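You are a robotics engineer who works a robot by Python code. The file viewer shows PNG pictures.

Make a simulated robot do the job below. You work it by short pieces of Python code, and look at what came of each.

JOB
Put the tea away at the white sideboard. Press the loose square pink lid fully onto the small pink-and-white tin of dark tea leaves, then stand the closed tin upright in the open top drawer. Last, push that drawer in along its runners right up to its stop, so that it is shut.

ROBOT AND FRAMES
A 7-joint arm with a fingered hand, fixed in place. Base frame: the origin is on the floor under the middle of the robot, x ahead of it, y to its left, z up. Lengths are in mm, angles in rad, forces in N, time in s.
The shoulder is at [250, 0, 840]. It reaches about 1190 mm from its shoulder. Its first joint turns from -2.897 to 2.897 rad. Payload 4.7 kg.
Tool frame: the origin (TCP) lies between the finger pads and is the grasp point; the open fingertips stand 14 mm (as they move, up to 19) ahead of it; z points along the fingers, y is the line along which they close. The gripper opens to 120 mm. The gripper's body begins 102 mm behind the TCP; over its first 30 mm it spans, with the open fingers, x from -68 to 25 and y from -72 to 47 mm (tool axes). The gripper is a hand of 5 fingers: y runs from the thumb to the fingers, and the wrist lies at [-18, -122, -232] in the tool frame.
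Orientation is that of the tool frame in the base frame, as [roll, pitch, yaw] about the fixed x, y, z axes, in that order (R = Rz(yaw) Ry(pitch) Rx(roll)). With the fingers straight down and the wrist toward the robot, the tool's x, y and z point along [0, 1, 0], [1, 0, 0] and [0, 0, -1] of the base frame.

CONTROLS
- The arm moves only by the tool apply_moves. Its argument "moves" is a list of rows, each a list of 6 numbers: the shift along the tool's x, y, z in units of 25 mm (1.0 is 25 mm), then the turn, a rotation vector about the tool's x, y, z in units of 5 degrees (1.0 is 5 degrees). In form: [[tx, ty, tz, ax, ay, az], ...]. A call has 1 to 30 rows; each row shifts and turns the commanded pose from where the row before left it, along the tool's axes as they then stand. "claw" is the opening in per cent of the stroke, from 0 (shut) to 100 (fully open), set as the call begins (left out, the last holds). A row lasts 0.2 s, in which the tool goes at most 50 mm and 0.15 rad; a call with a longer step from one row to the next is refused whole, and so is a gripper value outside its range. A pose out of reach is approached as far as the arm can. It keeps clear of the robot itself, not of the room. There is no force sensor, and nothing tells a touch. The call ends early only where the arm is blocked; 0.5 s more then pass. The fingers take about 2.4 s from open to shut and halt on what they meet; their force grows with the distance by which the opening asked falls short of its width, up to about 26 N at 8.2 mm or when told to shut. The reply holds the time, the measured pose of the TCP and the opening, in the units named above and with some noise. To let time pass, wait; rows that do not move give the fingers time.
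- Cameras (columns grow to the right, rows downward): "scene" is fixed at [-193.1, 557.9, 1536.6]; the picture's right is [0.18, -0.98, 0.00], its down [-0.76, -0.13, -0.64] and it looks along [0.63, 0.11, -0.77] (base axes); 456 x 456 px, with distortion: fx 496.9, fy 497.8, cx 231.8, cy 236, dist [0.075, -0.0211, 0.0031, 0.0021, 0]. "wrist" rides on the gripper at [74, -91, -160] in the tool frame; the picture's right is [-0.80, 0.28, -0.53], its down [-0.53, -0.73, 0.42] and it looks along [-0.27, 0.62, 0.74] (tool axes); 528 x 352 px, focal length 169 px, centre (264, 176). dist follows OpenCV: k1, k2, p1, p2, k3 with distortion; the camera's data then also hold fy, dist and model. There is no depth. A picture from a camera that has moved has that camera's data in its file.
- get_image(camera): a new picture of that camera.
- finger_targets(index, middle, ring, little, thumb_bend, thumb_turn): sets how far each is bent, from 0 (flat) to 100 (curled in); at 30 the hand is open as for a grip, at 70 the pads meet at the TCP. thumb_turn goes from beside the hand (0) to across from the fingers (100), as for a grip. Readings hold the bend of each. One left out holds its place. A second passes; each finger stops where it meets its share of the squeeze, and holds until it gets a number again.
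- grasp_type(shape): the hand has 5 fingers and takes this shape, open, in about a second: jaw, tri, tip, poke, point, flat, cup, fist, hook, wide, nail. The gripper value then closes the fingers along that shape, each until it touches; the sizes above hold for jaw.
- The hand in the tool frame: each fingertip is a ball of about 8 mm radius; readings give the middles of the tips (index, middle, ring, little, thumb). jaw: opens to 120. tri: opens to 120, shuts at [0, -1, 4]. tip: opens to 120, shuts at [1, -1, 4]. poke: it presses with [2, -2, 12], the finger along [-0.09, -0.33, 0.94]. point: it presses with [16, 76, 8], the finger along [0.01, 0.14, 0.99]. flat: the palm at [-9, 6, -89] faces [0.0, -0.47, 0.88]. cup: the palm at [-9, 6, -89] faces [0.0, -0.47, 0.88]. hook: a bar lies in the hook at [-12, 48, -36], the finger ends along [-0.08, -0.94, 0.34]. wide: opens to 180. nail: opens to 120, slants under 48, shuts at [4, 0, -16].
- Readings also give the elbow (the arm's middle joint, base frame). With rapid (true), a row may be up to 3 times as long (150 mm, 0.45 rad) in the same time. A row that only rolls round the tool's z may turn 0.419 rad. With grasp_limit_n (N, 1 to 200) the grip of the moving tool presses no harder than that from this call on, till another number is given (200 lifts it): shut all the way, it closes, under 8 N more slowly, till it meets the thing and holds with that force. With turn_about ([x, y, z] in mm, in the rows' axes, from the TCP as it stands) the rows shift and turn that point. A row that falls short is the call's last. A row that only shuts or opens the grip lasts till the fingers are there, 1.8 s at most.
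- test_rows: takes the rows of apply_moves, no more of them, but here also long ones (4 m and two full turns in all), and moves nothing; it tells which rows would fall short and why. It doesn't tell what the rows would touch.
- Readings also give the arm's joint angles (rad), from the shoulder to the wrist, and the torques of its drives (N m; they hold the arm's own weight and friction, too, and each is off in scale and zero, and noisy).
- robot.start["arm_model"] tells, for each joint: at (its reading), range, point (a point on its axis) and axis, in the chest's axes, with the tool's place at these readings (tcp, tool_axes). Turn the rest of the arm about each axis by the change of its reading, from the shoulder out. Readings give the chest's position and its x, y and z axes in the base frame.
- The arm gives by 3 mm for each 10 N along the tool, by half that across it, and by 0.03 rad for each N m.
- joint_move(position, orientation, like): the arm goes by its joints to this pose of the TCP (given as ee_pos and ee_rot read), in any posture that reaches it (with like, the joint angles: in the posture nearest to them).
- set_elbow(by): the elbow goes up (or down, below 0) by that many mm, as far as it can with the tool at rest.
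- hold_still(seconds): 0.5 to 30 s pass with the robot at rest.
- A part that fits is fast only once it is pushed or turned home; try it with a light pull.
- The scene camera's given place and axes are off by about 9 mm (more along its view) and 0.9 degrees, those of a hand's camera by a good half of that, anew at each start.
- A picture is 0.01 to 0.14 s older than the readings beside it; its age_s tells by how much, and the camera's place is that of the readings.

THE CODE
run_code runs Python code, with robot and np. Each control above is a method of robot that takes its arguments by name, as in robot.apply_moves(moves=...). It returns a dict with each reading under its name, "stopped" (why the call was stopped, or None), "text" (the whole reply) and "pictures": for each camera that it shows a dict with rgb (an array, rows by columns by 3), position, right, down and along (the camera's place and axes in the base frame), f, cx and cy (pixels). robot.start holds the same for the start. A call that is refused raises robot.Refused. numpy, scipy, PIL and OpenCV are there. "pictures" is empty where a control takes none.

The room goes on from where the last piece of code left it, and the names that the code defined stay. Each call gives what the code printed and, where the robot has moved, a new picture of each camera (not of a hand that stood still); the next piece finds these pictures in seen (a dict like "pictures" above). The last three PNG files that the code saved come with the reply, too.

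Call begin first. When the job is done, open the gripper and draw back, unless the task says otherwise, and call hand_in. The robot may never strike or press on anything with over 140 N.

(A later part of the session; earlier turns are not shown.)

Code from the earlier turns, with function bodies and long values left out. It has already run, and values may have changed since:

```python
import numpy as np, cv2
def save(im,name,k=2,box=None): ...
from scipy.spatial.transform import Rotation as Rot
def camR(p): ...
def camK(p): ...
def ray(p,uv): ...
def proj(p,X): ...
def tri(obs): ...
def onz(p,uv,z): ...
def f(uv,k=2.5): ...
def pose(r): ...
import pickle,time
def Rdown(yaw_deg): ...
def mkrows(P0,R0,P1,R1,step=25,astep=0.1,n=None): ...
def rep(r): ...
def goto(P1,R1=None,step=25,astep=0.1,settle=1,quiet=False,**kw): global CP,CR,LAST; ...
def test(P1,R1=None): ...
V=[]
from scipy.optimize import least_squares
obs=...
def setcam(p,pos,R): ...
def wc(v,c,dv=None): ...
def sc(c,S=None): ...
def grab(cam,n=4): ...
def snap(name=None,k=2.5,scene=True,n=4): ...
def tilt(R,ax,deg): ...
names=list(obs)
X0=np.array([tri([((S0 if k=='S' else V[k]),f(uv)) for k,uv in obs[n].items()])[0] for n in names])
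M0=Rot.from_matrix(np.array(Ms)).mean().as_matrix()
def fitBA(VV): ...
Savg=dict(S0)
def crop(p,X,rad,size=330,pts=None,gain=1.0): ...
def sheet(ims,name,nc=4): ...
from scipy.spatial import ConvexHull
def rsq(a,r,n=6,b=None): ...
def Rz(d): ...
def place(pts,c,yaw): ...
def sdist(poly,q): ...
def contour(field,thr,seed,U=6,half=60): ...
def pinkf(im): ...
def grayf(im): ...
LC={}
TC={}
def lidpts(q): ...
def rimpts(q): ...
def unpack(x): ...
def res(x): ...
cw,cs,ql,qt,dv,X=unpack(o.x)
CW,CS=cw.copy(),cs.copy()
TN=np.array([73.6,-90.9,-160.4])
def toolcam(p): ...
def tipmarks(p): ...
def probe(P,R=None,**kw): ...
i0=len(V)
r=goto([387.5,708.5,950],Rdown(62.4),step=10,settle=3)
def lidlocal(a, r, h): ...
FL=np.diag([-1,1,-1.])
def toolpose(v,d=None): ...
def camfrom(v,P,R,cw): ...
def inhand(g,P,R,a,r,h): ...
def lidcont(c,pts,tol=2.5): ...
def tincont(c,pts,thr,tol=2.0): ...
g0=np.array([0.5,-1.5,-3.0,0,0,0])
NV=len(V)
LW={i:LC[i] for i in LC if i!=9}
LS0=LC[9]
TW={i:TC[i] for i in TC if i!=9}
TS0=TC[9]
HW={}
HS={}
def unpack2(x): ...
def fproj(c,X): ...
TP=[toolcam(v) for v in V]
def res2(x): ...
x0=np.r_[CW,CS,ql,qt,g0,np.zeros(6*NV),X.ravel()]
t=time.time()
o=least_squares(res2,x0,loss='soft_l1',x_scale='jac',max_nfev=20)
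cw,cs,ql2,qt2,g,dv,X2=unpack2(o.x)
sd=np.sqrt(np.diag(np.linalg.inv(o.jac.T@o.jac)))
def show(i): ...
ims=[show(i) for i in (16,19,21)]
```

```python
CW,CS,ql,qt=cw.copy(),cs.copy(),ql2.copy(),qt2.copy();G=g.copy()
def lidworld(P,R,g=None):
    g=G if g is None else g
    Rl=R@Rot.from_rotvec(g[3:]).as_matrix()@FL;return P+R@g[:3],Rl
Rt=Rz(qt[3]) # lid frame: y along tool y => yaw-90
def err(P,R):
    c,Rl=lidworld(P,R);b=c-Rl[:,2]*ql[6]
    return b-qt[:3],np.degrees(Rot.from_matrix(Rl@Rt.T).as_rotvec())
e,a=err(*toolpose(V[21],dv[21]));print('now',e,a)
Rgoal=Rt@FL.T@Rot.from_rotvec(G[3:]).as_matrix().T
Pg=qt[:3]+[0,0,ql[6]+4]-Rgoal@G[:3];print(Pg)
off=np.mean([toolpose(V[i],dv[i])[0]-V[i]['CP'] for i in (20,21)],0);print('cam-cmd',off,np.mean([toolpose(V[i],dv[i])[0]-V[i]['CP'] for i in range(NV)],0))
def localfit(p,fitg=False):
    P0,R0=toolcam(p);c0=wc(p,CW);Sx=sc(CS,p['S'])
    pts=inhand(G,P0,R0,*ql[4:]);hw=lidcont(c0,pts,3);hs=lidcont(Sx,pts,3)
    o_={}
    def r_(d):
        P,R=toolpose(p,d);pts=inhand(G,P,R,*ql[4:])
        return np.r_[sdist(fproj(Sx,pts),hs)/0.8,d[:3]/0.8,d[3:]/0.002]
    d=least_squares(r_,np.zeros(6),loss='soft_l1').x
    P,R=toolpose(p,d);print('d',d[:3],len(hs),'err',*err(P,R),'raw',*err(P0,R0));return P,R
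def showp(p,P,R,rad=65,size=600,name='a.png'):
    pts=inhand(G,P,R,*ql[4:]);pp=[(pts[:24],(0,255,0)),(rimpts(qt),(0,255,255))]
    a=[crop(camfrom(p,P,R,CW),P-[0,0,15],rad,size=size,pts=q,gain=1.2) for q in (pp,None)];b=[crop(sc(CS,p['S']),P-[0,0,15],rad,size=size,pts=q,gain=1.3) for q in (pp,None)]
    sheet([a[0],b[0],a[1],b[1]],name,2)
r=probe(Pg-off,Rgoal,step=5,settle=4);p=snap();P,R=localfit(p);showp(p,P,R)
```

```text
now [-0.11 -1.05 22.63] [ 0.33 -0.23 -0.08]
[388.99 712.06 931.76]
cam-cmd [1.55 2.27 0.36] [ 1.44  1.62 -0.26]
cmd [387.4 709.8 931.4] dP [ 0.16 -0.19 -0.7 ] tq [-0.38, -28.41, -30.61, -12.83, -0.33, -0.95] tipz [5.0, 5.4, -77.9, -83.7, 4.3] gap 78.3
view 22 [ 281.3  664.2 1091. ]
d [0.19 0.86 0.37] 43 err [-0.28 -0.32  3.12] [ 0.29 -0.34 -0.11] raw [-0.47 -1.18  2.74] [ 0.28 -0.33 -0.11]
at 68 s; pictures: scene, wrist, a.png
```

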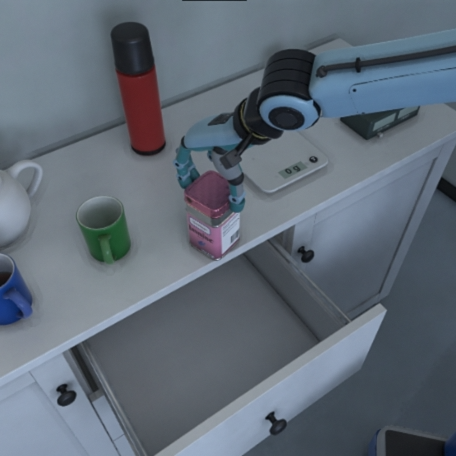

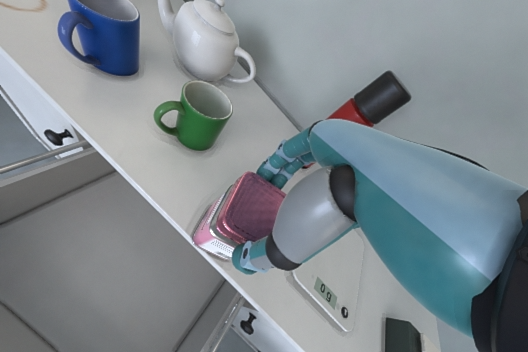

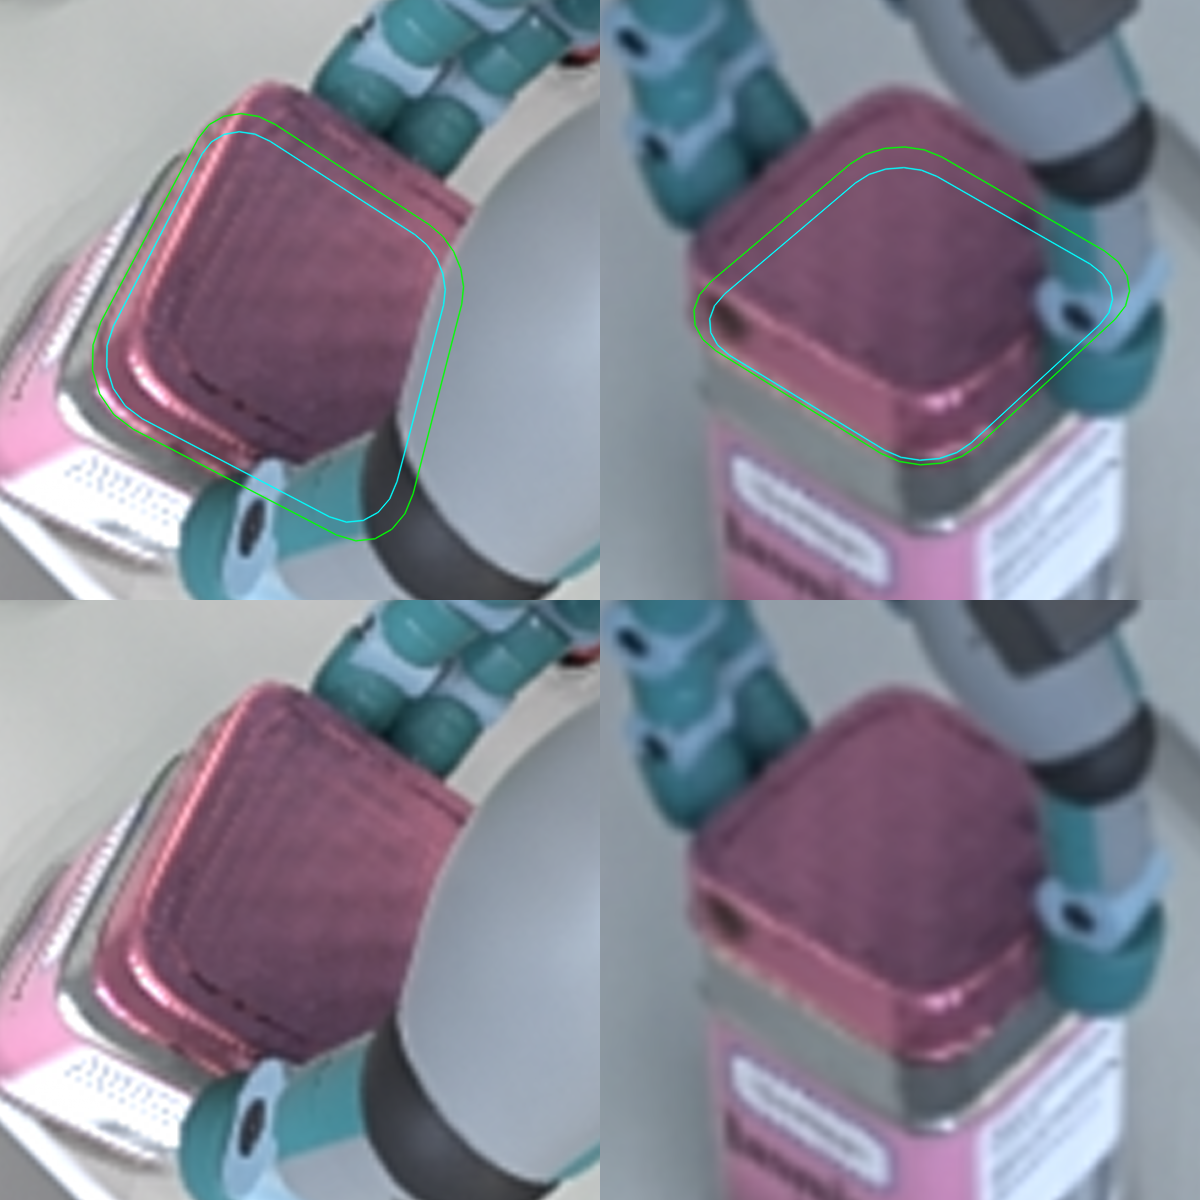

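```python
xy=np.array([387.6,710.1])
base=np.array(r['joint torques'])
for z in np.arange(929,909,-2):
    r=probe([*xy,z],step=3)
    F=(r['joint torques'][1]-base[1])/0.725;print('    F~',round(F,1))
    if F>4: break
p=snap();P,R=localfit(p);showp(p,P,R)
```

```text
cmd [387.6 710.1 929. ] dP [ 1.2 -1.2  0. ] tq [-0.35, -28.9, -30.18, -12.37, -0.36, -1.01] tipz [5.0, 5.4, -77.9, -83.7, 4.3] gap 78.3
    F~ -0.7
cmd [387.6 710.1 927. ] dP [ 1.8  0.4 -1. ] tq [-0.15, -27.56, -30.23, -12.4, -0.29, -0.83] tipz [5.0, 5.4, -77.9, -83.7, 4.3] gap 78.3
    F~ 1.2
cmd [387.6 710.1 925. ] dP [-0.7  1.5  0.9] tq [0.06, -29.0, -30.14, -12.37, -0.34, -1.05] tipz [5.0, 5.4, -77.9, -83.7, 4.3] gap 78.3
    F~ -0.8
cmd [387.6 710.1 923. ] dP [ 0.2  1.2 -1.1] tq [-0.18, -28.41, -30.39, -12.5, -0.4, -1.06] tipz [5.0, 5.4, -77.9, -83.7, 4.3] gap 78.3
    F~ 0.0
cmd [387.6 710.1 921. ] dP [-0.4  1.1  0.4] tq [-0.17, -28.44, -30.43, -12.56, -0.39, -1.07] tipz [5.0, 5.4, -77.9, -83.7, 4.3] gap 78.3
    F~ -0.0
cmd [387.6 710.1 919. ] dP [-0.3  2.8  0. ] tq [-0.13, -28.31, -30.41, -12.63, -0.38, -1.05] tipz [5.0, 5.4, -77.9, -83.7, 4.3] gap 78.3
    F~ 0.1
cmd [387.6 710.1 917. ] dP [1.4 0.3 0.8] tq [-0.26, -28.68, -30.37, -12.52, -0.39, -1.08] tipz [5.0, 5.4, -77.9, -83.7, 4.3] gap 78.3
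    F~ -0.4
cmd [387.6 710.1 915. ] dP [0.3 2.2 0. ] tq [-0.3, -28.3, -30.36, -12.35, -0.43, -1.12] tipz [5.0, 5.4, -77.9, -83.7, 4.3] gap 78.3
    F~ 0.2
cmd [387.6 710.1 913. ] dP [1.4 1.4 0.4] tq [-0.45, -28.04, -29.59, -12.08, -0.28, -0.81] tipz [5.0, 5.4, -77.9, -83.7, 4.3] gap 78.3
    F~ 0.5
cmd [387.6 710.1 911. ] dP [1.7 1.9 2.1] tq [-0.52, -26.21, -27.38, -10.91, -0.32, -0.81] tipz [5.0, 5.4, -77.9, -83.7, 4.0] gap 78.3
    F~ 3.0
view 23 [ 284.   667.  1074.3]
d [-2.8  -0.02 -0.94] 24 err [ -1.38   1.8  -15.34] [ 0.2  -0.15  0.14] raw [  1.42   1.82 -14.4 ] [ 0.19 -0.13  0.15]
at 75 s; pictures: scene, wrist, a.png
```

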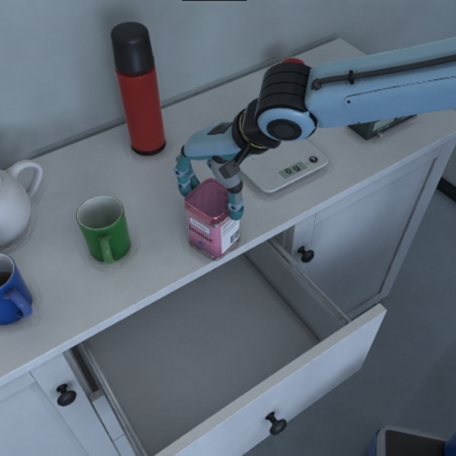

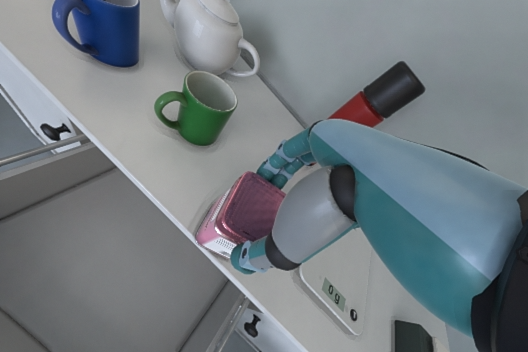

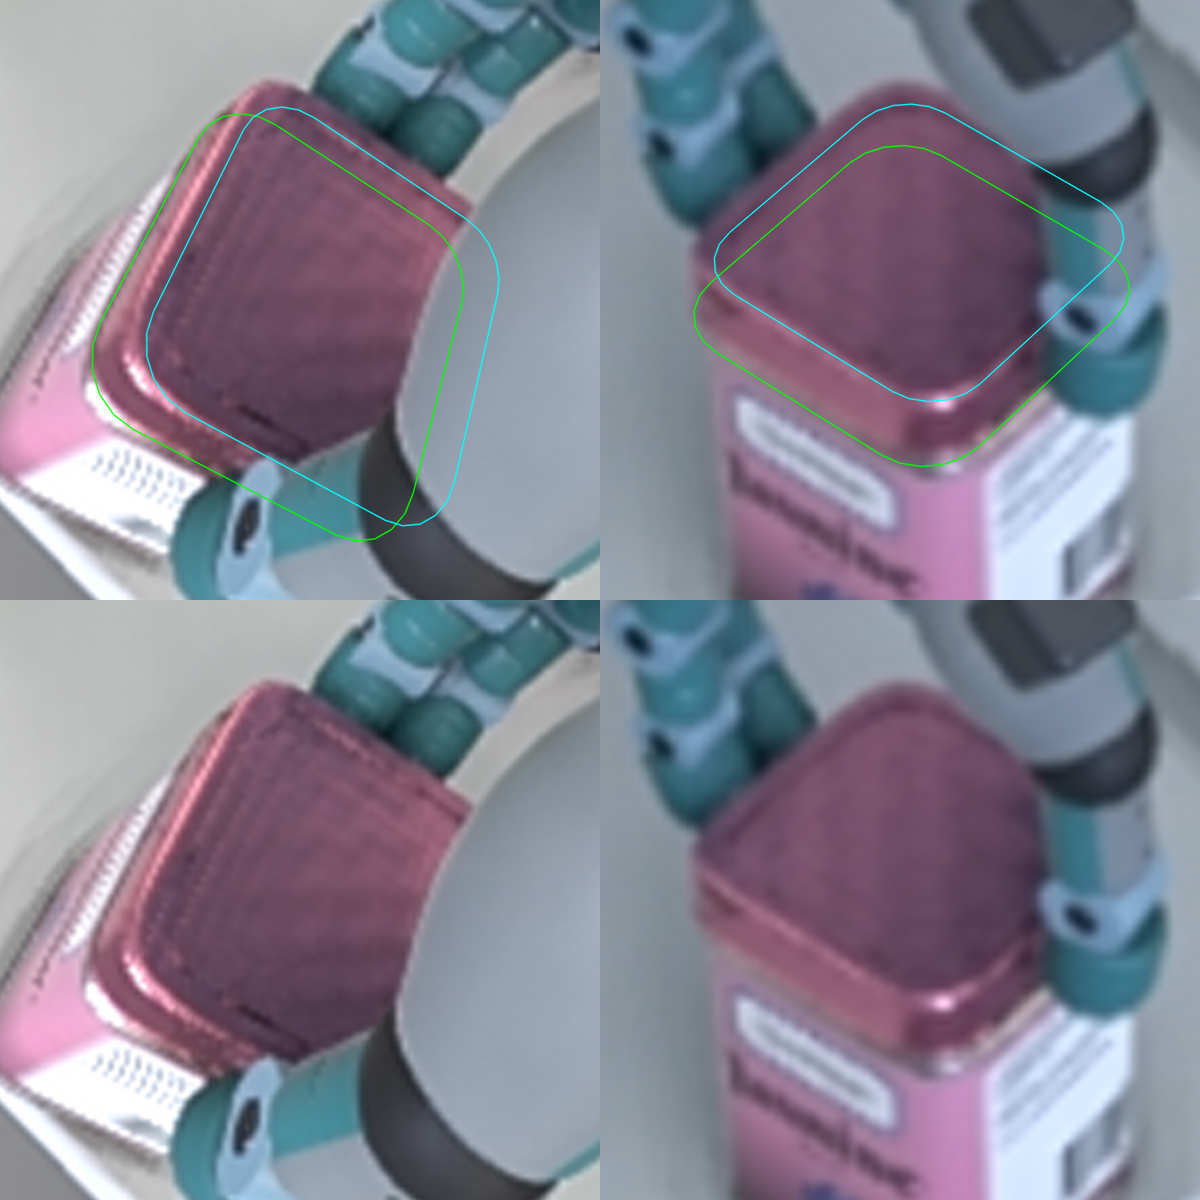

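```python
def Fz(r,base):
    d=np.array(r['joint torques'])-base;return round(d[1]/0.725,1),round(d[2]/0.72,1)
for z in (909.5,908,906.5):
    r=probe([*xy,z],step=3);F=Fz(r,base);print('    F~',F)
    if F[0]>13: break
p=snap();P,R=toolcam(p);showp(p,P,R)
```

```text
cmd [387.6 710.1 909.5] dP [0.4 1.6 3.9] tq [-0.13, -25.46, -25.93, -10.08, -0.26, -0.6] tipz [5.0, 5.4, -77.9, -83.7, 3.5] gap 76.3
    F~ (np.float64(4.1), np.float64(6.5))
cmd [387.6 710.1 908. ] dP [0.6 1.7 5.1] tq [-0.23, -23.31, -24.82, -9.88, -0.24, -0.47] tipz [5.0, 5.4, -77.9, -83.7, 3.3] gap 75.8
    F~ (np.float64(7.0), np.float64(8.0))
cmd [387.6 710.1 906.5] dP [0.6 2.  6.4] tq [-0.33, -22.16, -23.96, -9.28, -0.2, -0.43] tipz [5.0, 5.4, -77.9, -83.7, 3.0] gap 75.8
    F~ (np.float64(8.6), np.float64(9.2))
view 24 [ 283.2  666.5 1072.2]
at 77 s; pictures: scene, wrist, a.png
```

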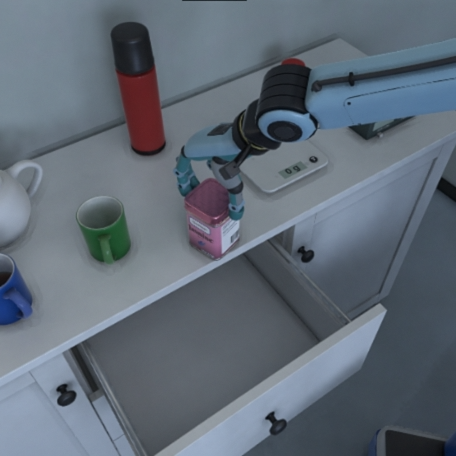

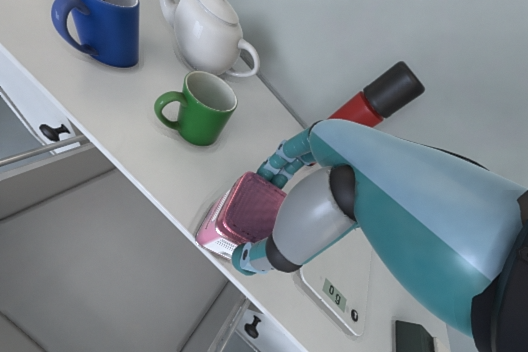

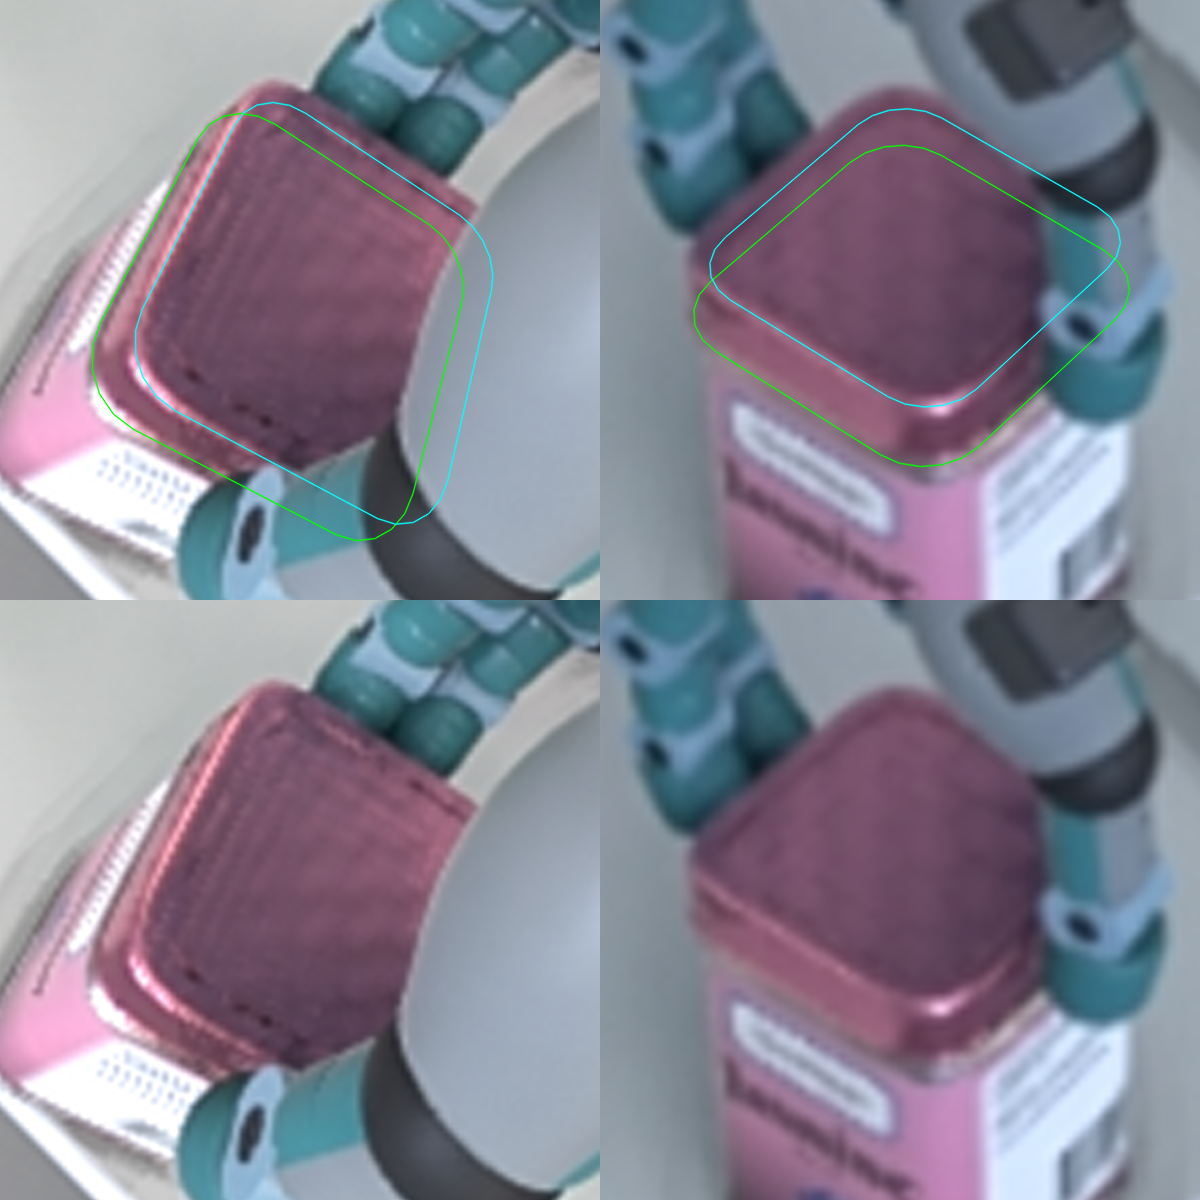

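```python
r=probe([*xy,912.5],step=3)
r=robot.apply_moves(moves=[[0]*6]*5,claw=88);print(r['finger_gap'])
r=probe([*xy,965],step=10,settle=3);p=snap(n=6);iA=len(V)-1
r=goto([340,600,985],Rdown(62.3),step=15,settle=3);p=snap(n=6)
r=goto([330,590,930],tilt(Rdown(45),'x',-15),step=15,settle=3);p=snap(n=6)
Lt=lidpts([qt[0],qt[1],916.5,qt[3],*ql[4:]]);pp=[(Lt[:24],(0,255,0)),(Lt[48:],(255,255,0))]
ims=[crop(wc(V[-2],CW),[389,709,880],70,size=600,gain=1.1),crop(wc(V[-1],CW),[389,709,880],70,size=600,gain=1.1),crop(sc(CS,V[-2]['S']),[389,709,880],70,size=600,gain=1.3),crop(sc(CS,V[-2]['S']),[389,709,880],70,size=600,gain=1.3,pts=pp)]
sheet(ims,'a.png',2)
```

```text
cmd [387.6 710.1 912.5] dP [2.3 0.4 1.2] tq [-0.04, -26.86, -29.03, -11.57, -0.28, -0.55] tipz [5.0, 5.4, -77.9, -83.7, 2.6] gap 75.7
105.7
cmd [387.6 710.1 965. ] dP [ 0.2 -0.8 -1.8] tq [-0.43, -27.96, -30.33, -12.85, -0.36, -0.96] tipz [5.3, 5.4, -66.6, -73.1, 3.3] gap 105.7
view 25 [ 282.7  665.6 1124.5]
t 84.9 P [339.9 600.3 984.8] dP [-0.1  0.3 -0.2] dR deg [-0.1, 0.25, -0.18] gap 105.7 stop None
view 26 [ 233.8  556.2 1143.8]
t 86.4 P [332.9 591.5 930.4] dP [2.9 1.5 0.4] dR deg [-0.13, -0.03, 0.28] gap 105.7 stop None
view 27 [ 189.6  552.9 1061. ]
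at 86 s; pictures: scene, wrist, a.png
```

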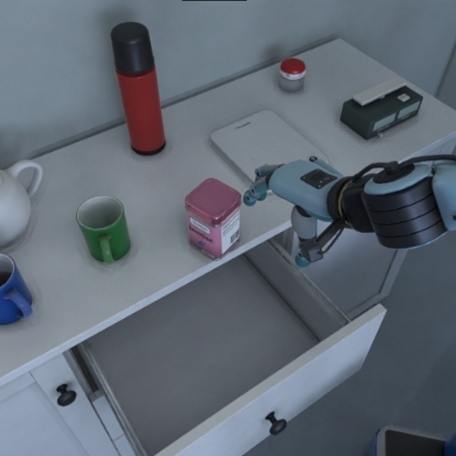

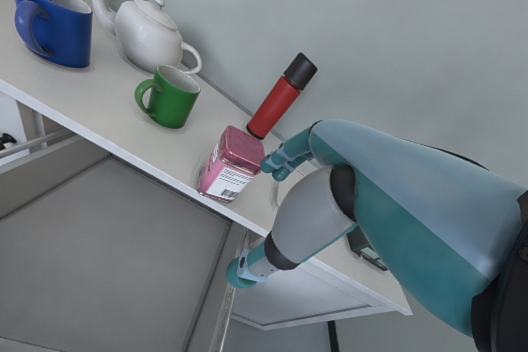

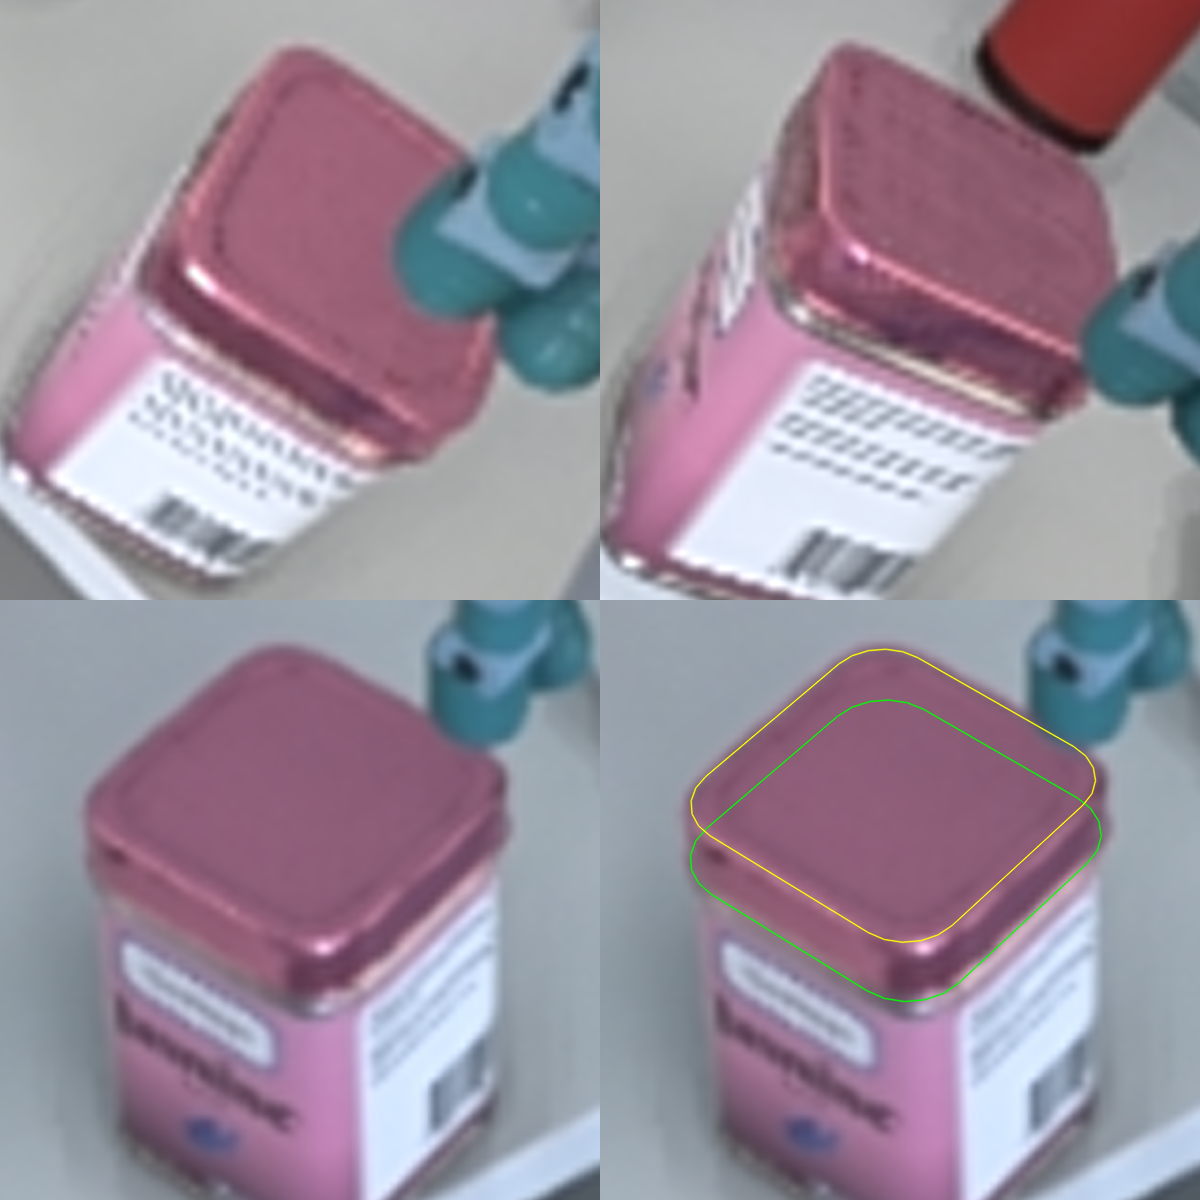

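```python
r=goto([325,585,985],Rdown(62.3),step=15)
r=robot.apply_moves(moves=[[0]*6]*10,claw=12,grasp_limit_n=200);print(r['finger_gap'],r['fingertips'])
xy=np.array([388.0,708.0])
r=probe([*xy,985],step=15)
r=probe([*xy,940],step=10,settle=3);base=np.array(r['joint torques'])
for z in (934,931,929,927,925):
    r=probe([*xy,z],step=3);print('    F~',Fz(r,base))
p=snap(n=6)
ims=[crop(wc(p,CW),[389,709,905],70,size=600,gain=1.1),crop(sc(CS,p['S']),[389,709,905],70,size=600,gain=1.3)]
sheet(ims,'a.png',2)
```

```text
t 87.8 P [326.8 585.  985.6] dP [1.8 0.  0.6] dR deg [0.05, 0.17, -0.01] gap 105.7 stop None
13.9 [[9.5, 16.2, 5.0], [-12.0, 16.1, 4.3], [-29.3, -8.2, -66.6], [-43.5, -10.1, -74.4], [0.6, -16.8, 4.0]]
cmd [388. 708. 985.] dP [2.1 1.3 0.7] tq [-0.47, -27.92, -29.74, -12.94, -0.41, -1.01] tipz [5.0, 4.3, -66.6, -74.4, 4.0] gap 13.9
cmd [388. 708. 940.] dP [ 0.2 -0.9 -0.9] tq [-0.5, -27.64, -30.75, -12.79, -0.29, -0.93] tipz [5.0, 4.3, -66.6, -74.4, 4.0] gap 13.9
cmd [388. 708. 934.] dP [ 1.4  1.5 -0.9] tq [-0.29, -28.19, -30.16, -12.4, -0.38, -1.01] tipz [5.0, 4.3, -66.6, -74.4, 4.0] gap 13.9
    F~ (np.float64(-0.8), np.float64(0.8))
cmd [388. 708. 931.] dP [0.8 1.  0.2] tq [-0.17, -26.53, -29.22, -12.11, -0.27, -0.8] tipz [5.0, 4.3, -66.6, -74.4, 4.0] gap 13.9
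    F~ (np.float64(1.5), np.float64(2.1))
cmd [388. 708. 929.] dP [1.3 0.2 1.6] tq [-0.07, -25.49, -27.08, -10.71, -0.32, -0.66] tipz [5.0, 4.3, -66.6, -74.4, 4.0] gap 14.5
    F~ (np.float64(3.0), np.float64(5.1))
cmd [388. 708. 927.] dP [1.4 0.6 3.3] tq [-0.21, -23.15, -24.31, -9.37, -0.31, -0.52] tipz [5.0, 4.3, -66.6, -74.4, 2.7] gap 15.9
    F~ (np.float64(6.2), np.float64(8.9))
cmd [388. 708. 925.] dP [1.2 0.4 5.5] tq [-0.54, -19.9, -21.71, -8.19, -0.2, -0.34] tipz [5.3, 4.3, -66.6, -74.4, 4.5] gap 14.3
    F~ (np.float64(10.7), np.float64(12.6))
view 28 [ 283.   664.4 1090.2]
at 99 s; pictures: scene, wrist, a.png
```

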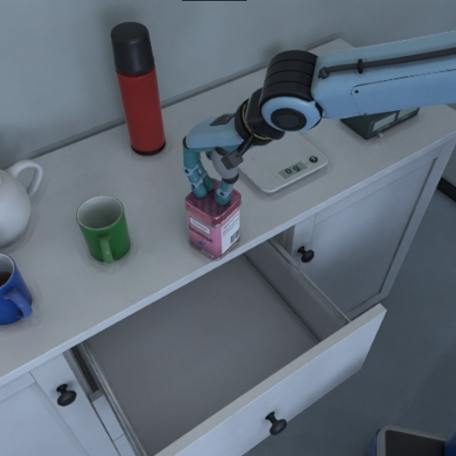

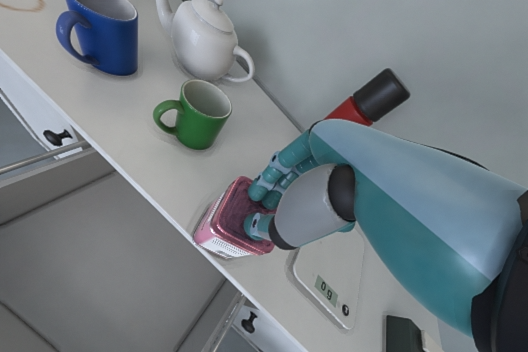

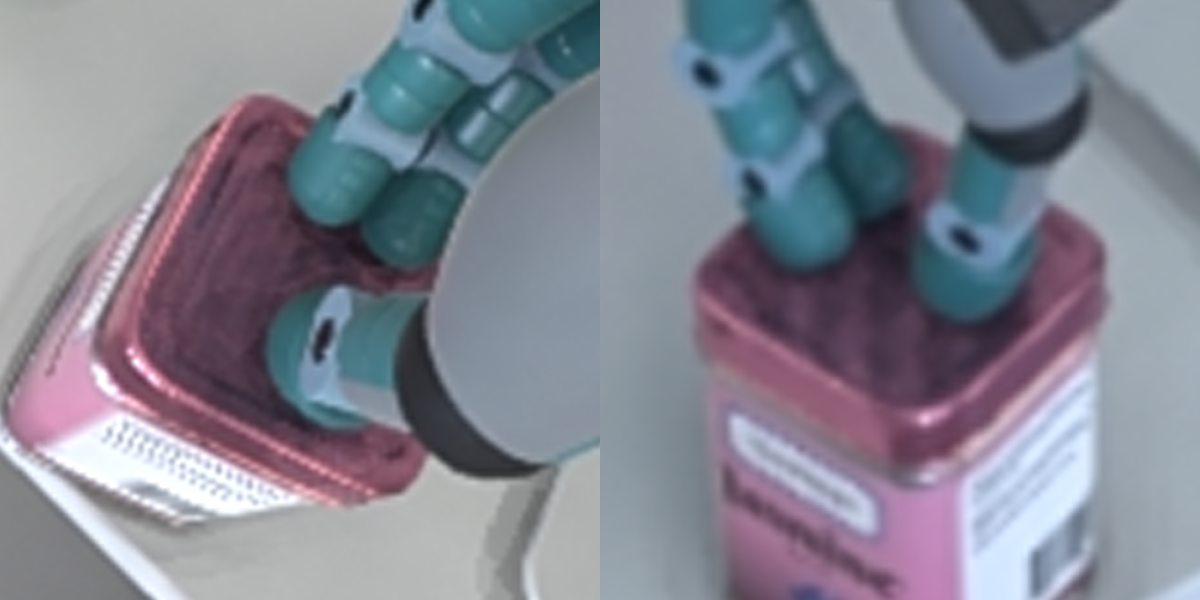

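```python
for z in (923,921,919,917,915):
    r=probe([*xy,z],step=3);print('    F~',Fz(r,base),'z',r['ee_pos'][2],r['fingertips'][0],r['fingertips'][4],r['ee_rot'])
p=snap(n=6)
ims=[crop(wc(p,CW),[389,709,905],70,size=600,gain=1.1),crop(sc(CS,p['S']),[389,709,905],70,size=600,gain=1.3)]
sheet(ims,'a.png',2)
```

```text
cmd [388. 708. 923.] dP [0.7 1.2 7. ] tq [-0.5, -18.72, -20.32, -7.57, -0.18, -0.21] tipz [4.8, 4.3, -66.6, -74.4, 3.2] gap 14.7
    F~ (np.float64(12.3), np.float64(14.5)) z 930.0 [10.4, 15.1, 4.8] [-0.8, -16.5, 3.2] [-3.142, -0.008, 2.656]
cmd [388. 708. 921.] dP [0.5 0.9 8.9] tq [-0.42, -16.77, -17.49, -6.06, -0.12, 0.04] tipz [4.9, 4.3, -66.6, -74.4, 4.7] gap 14.3
    F~ (np.float64(15.0), np.float64(18.4)) z 929.9 [8.9, 16.2, 4.9] [-0.1, -16.3, 4.7] [-3.142, -0.008, 2.656]
cmd [388. 708. 919.] dP [-0.3  0.5 10.7] tq [-0.56, -15.42, -14.45, -4.33, -0.19, 0.32] tipz [4.7, 4.3, -66.6, -74.4, 3.0] gap 17.4
    F~ (np.float64(16.9), np.float64(22.6)) z 929.7 [9.9, 15.6, 4.7] [-0.8, -17.0, 3.0] [3.137, -0.008, 2.658]
cmd [388. 708. 917.] dP [-0.5  1.4 10.4] tq [0.3, -11.62, -13.08, -4.82, -0.23, -0.08] tipz [2.3, 3.6, -75.7, -82.8, 2.7] gap 13.7
    F~ (np.float64(22.1), np.float64(24.5)) z 927.4 [9.4, 9.8, 2.3] [0.2, -12.2, 2.7] [-3.142, -0.009, 2.659]
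cmd [388. 708. 915.] dP [ 0.2  1.  13.5] tq [0.18, -10.33, -10.88, -3.59, -0.31, 0.14] tipz [2.8, 3.9, -68.8, -76.2, 2.2] gap 14.6
    F~ (np.float64(23.9), np.float64(27.6)) z 928.5 [9.6, 12.4, 2.8] [-0.4, -13.2, 2.2] [3.14, -0.009, 2.657]
view 29 [ 282.6  663.4 1088.5]
at 104 s; pictures: scene, wrist, a.png
```

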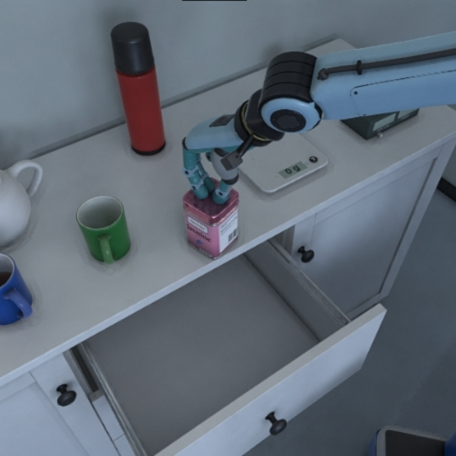

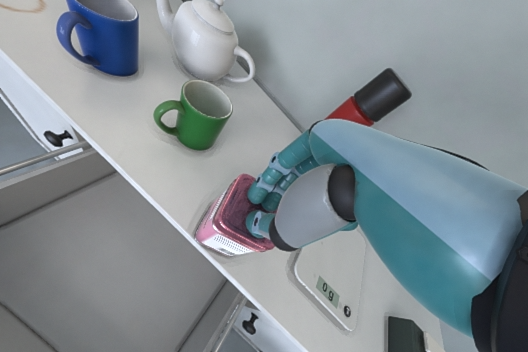

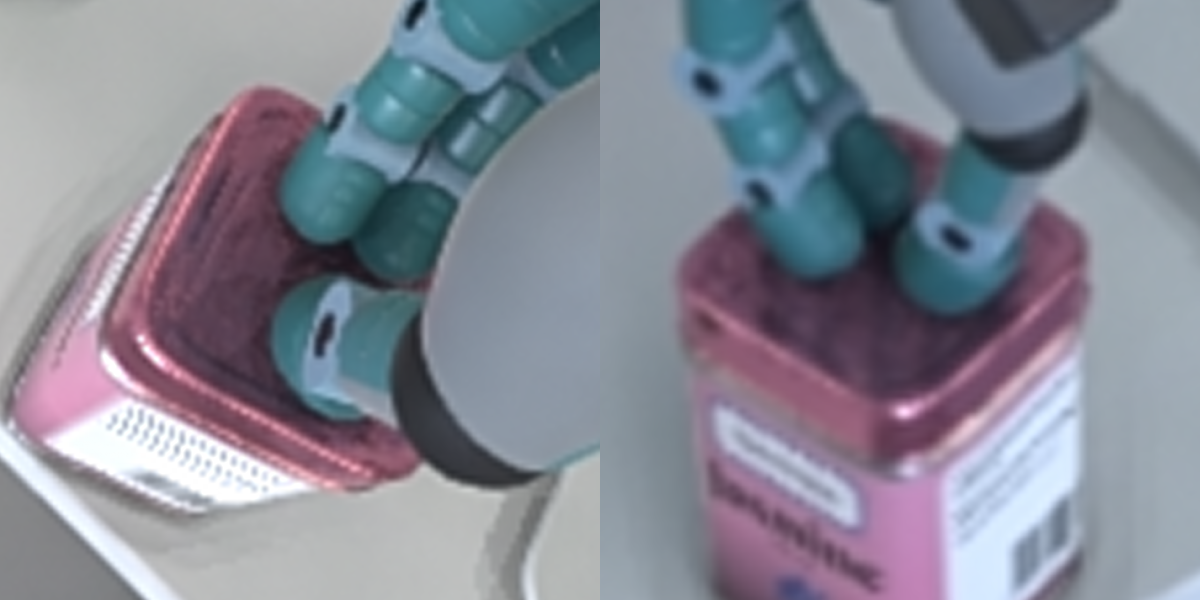

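```python
r=probe([*xy,931],step=3)
r=probe([*xy,985],step=10)
r=robot.apply_moves(moves=[[0]*6]*10,claw=88)
r=goto([340,600,985],Rdown(62.3),step=15,settle=3);p=snap(n=6)
r=goto([330,590,930],tilt(Rdown(45),'x',-15),step=15,settle=3);p=snap(n=6)
ims=[crop(wc(V[27],CW),[389,709,880],70,size=600,gain=1.1),crop(wc(V[-1],CW),[389,709,880],70,size=600,gain=1.1),crop(sc(CS,V[26]['S']),[389,709,870],80,size=600,gain=1.3),crop(sc(CS,V[-2]['S']),[389,709,870],80,size=600,gain=1.3)]
sheet(ims,'a.png',2)
```

```text
cmd [388. 708. 931.] dP [ 1.7 -0.4  0.3] tq [-0.43, -28.51, -30.83, -12.7, -0.38, -0.95] tipz [3.7, 3.3, -65.6, -73.6, 3.4] gap 16.2
cmd [388. 708. 985.] dP [2.8 0.9 0.1] tq [-0.42, -27.35, -30.44, -13.11, -0.29, -0.92] tipz [3.7, 3.3, -65.6, -73.6, 3.4] gap 16.6
t 113.5 P [341.3 598.8 984.7] dP [ 1.3 -1.2 -0.3] dR deg [0.16, 0.11, -0.07] gap 103.5 stop None
view 30 [ 234.7  554.6 1144.6]
t 115.0 P [331.4 591.3 931.6] dP [1.4 1.3 1.6] dR deg [-0.05, -0.19, -0.13] gap 103.5 stop None
view 31 [ 189.3  553.8 1061.8]
at 115 s; pictures: scene, wrist, a.png
```

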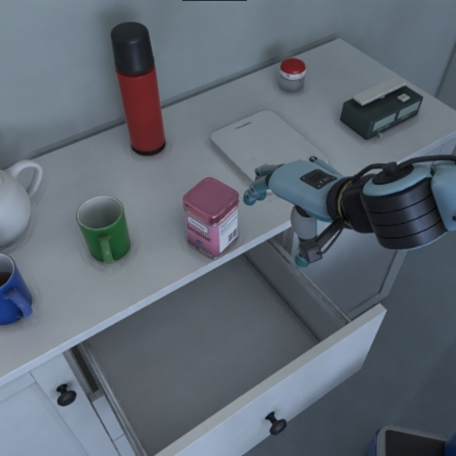

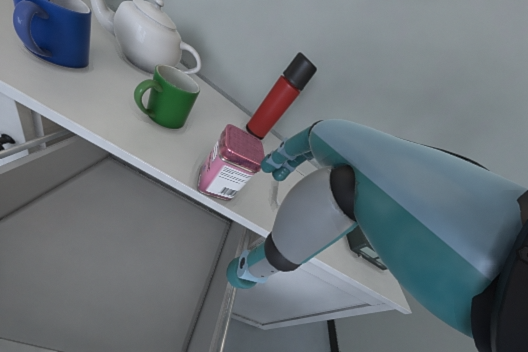

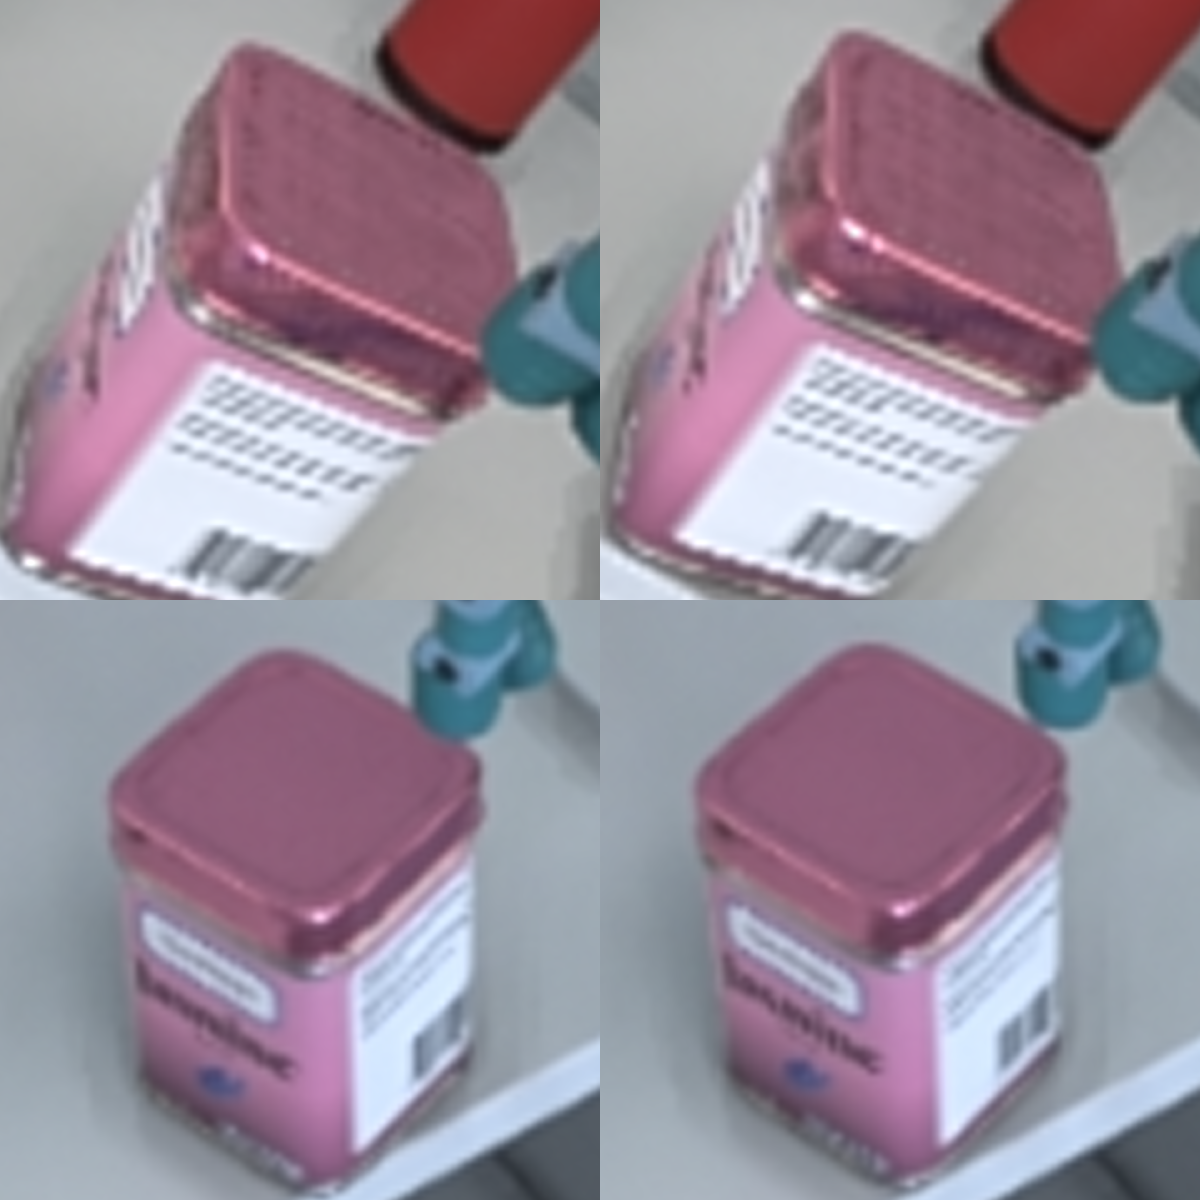

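```python
def unwrap(c,centre,yaw,face,a=36.5,zr=(870,925),w=34,k=10):
    # rectified picture of a side face; face 0: -x side(local), 1: -y side
    n=Rz(yaw)@np.array([[-1,0,0],[0,-1,0]][face],float);t=np.cross([0,0,1],n)
    u=np.arange(-w,w,1/k);z=np.arange(zr[1],zr[0],-1/k);U,Z=np.meshgrid(u,z)
    X=np.array([centre[0],centre[1],0])+n*a+U[...,None]*t+Z[...,None]*np.array([0,0,1.])
    uv=fproj(c,X.reshape(-1,3)).reshape(*U.shape,2).astype(np.float32)
    im=cv2.remap(np.asarray(c['rgb'],np.float32),uv[...,0],uv[...,1],cv2.INTER_CUBIC).clip(0,255).astype(np.uint8).copy()
    for zz in range(int(zr[0]),int(zr[1]),5):
        y=int((zr[1]-zz)*k);cv2.line(im,(0,y),(15,y),(255,255,0),1);cv2.putText(im,str(zz),(17,y+4),0,0.4,(255,255,0),1)
    return im
def fitlid(cs_,q0):
    q=np.array(q0,float)
    for it in range(2):
        L=lidpts([*q,*ql[4:]]);C=[]
        for c in cs_:
            cc=lidcont(c,L,3 if it==0 else 1.8);C.append(cc)
        o=least_squares(lambda q:np.concatenate([sdist(fproj(c,lidpts([*q,*ql[4:]])),cc)/.6 for c,cc in zip(cs_,C) if len(cc)>2]),q,loss='cauchy');q=o.x
    print([len(c) for c in C],q);return q
qa=fitlid([wc(V[25],CW),wc(V[26],CW),wc(V[27],CW),sc(CS,V[26]['S'])],[389.2,709.4,917.5,-27.7])
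qb=fitlid([wc(V[30],CW),wc(V[31],CW),sc(CS,V[30]['S'])],[390,713,917.5,-27.7])
ims=[unwrap(sc(CS,Savg),qt,qt[3],0,w=22),unwrap(sc(CS,V[26]['S']),qa,qa[3],0,w=22),unwrap(sc(CS,V[30]['S']),qb,qb[3],0,w=22),
unwrap(wc(V[8],CW),qt,qt[3],1,w=22),unwrap(wc(V[27],CW),qa,qa[3],1,w=22),unwrap(wc(V[31],CW),qb,qb[3],1,w=22)]
sheet(ims,'a.png',3)
```

```text
[44, 33, 28, 39] [390.49 709.65 914.59 -27.91]
[35, 26, 38] [391.86 713.5  915.52 -28.58]
at 115 s; pictures: a.png
```

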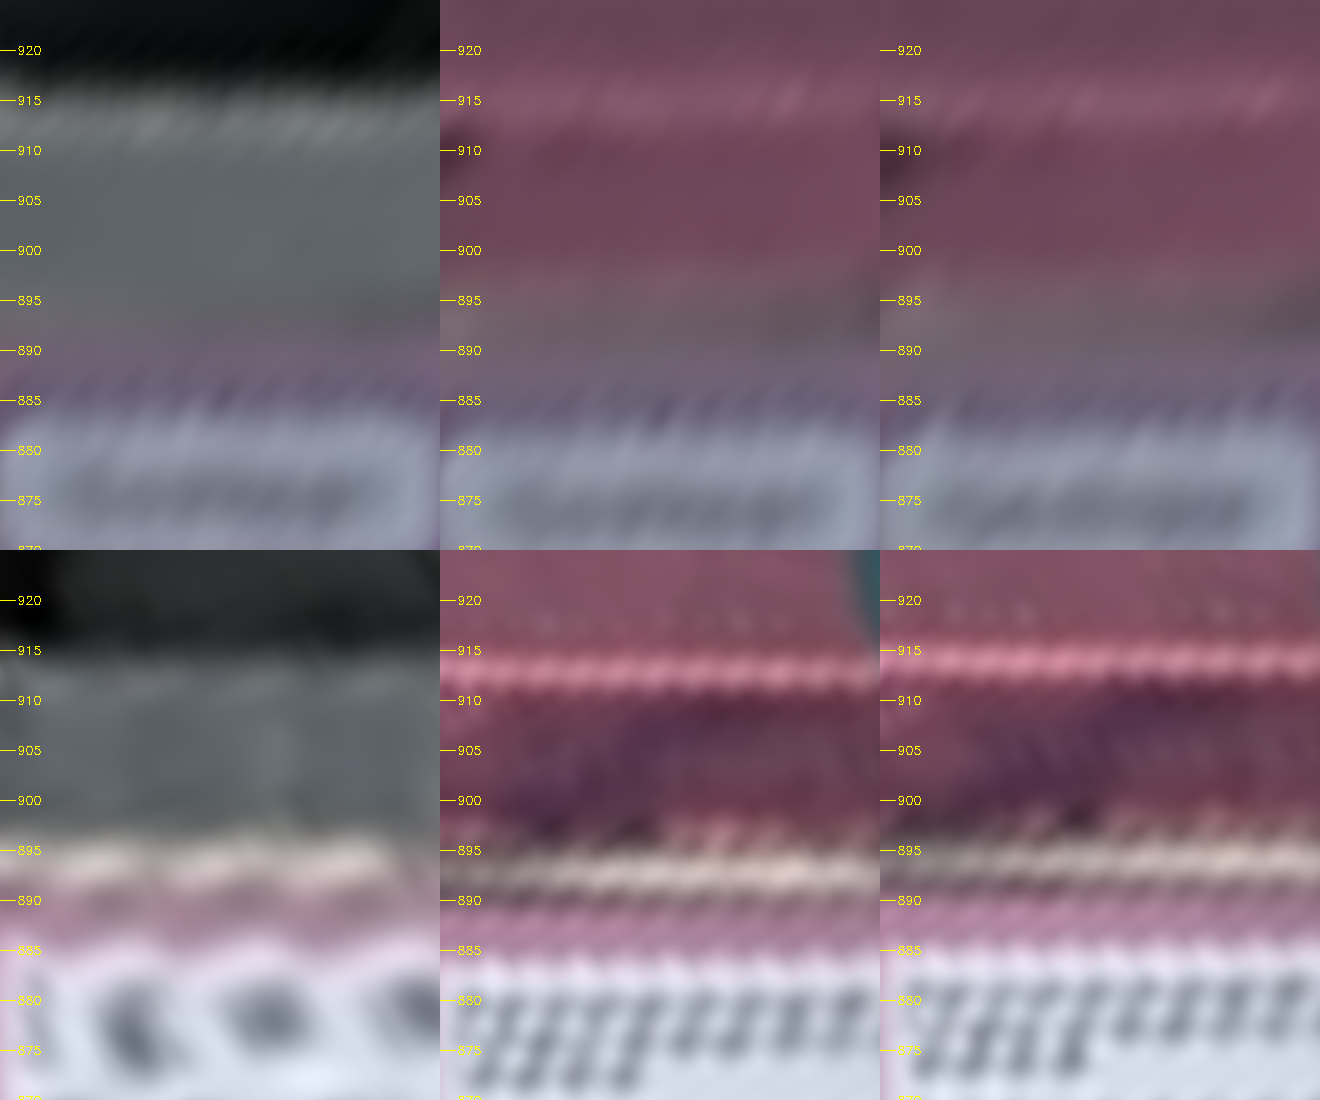

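```python
r=goto([325,585,985],Rdown(61.7),step=15)
r=robot.apply_moves(moves=[[0]*6]*12,claw=0);print(r['finger_gap'],r['fingertips'])
xy=np.array([390.2,711.5])
r=probe([*xy,985],step=15)
r=probe([*xy,940],step=10,settle=3);base=np.array(r['joint torques'])
for z in (933,930,927,924,921,918,915,912,909):
    r=probe([*xy,z],step=3);F=Fz(r,base);t=np.array(r['fingertips'])[[0,1,4]]
    print('    F~',F,'z',r['ee_pos'][2],t.tolist())
    if t[:,2].mean()<0 or abs(t[:2,1].mean()+t[2,1])>14: break
r=robot.hold_still(seconds=1.0);LAST=r;print(r['ee_pos'],r['fingertips'])
p=snap(n=6)
ims=[crop(wc(p,CW),[391,712,905],70,size=600,gain=1.1),crop(sc(CS,p['S']),[391,712,890],70,size=600,gain=1.3)]
sheet(ims,'a.png',2)
```

```text
t 116.5 P [325.9 586.9 986.4] dP [0.9 1.9 1.4] dR deg [0.03, -0.14, 0.02] gap 103.5 stop None
0.2 [[8.5, 0.6, 2.4], [-12.5, -6.5, -2.4], [-30.7, -5.4, -77.3], [-43.8, -7.4, -84.0], [-1.3, 11.5, -3.2]]
cmd [390.2 711.5 985. ] dP [2.1 1.2 0.1] tq [-0.32, -28.65, -29.34, -12.72, -0.42, -1.01] tipz [2.4, -1.6, -77.3, -84.0, -3.2] gap 0.2
cmd [390.2 711.5 940. ] dP [1.7 0.1 0.7] tq [-0.24, -28.21, -29.88, -12.74, -0.34, -1.01] tipz [2.4, -1.6, -77.3, -84.0, -3.2] gap 0.2
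cmd [390.2 711.5 933. ] dP [ 1.2  0.8 -0.1] tq [-0.1, -29.07, -29.86, -12.31, -0.34, -1.0] tipz [2.4, -1.6, -77.3, -84.0, -3.2] gap 0.2
    F~ (np.float64(-1.2), np.float64(0.0)) z 932.9 [[8.5, 0.6, 2.4], [-13.4, -7.4, -1.6], [-1.3, 11.5, -3.2]]
[391.5, 712.6, 932.7] [[8.5, 0.6, 2.4], [-13.4, -7.4, -1.6], [-30.7, -5.4, -77.3], [-43.8, -7.4, -84.0], [-1.3, 11.5, -3.2]]
view 32 [ 284.3  668.4 1092.6]
at 130 s; pictures: scene, wrist, a.png
```

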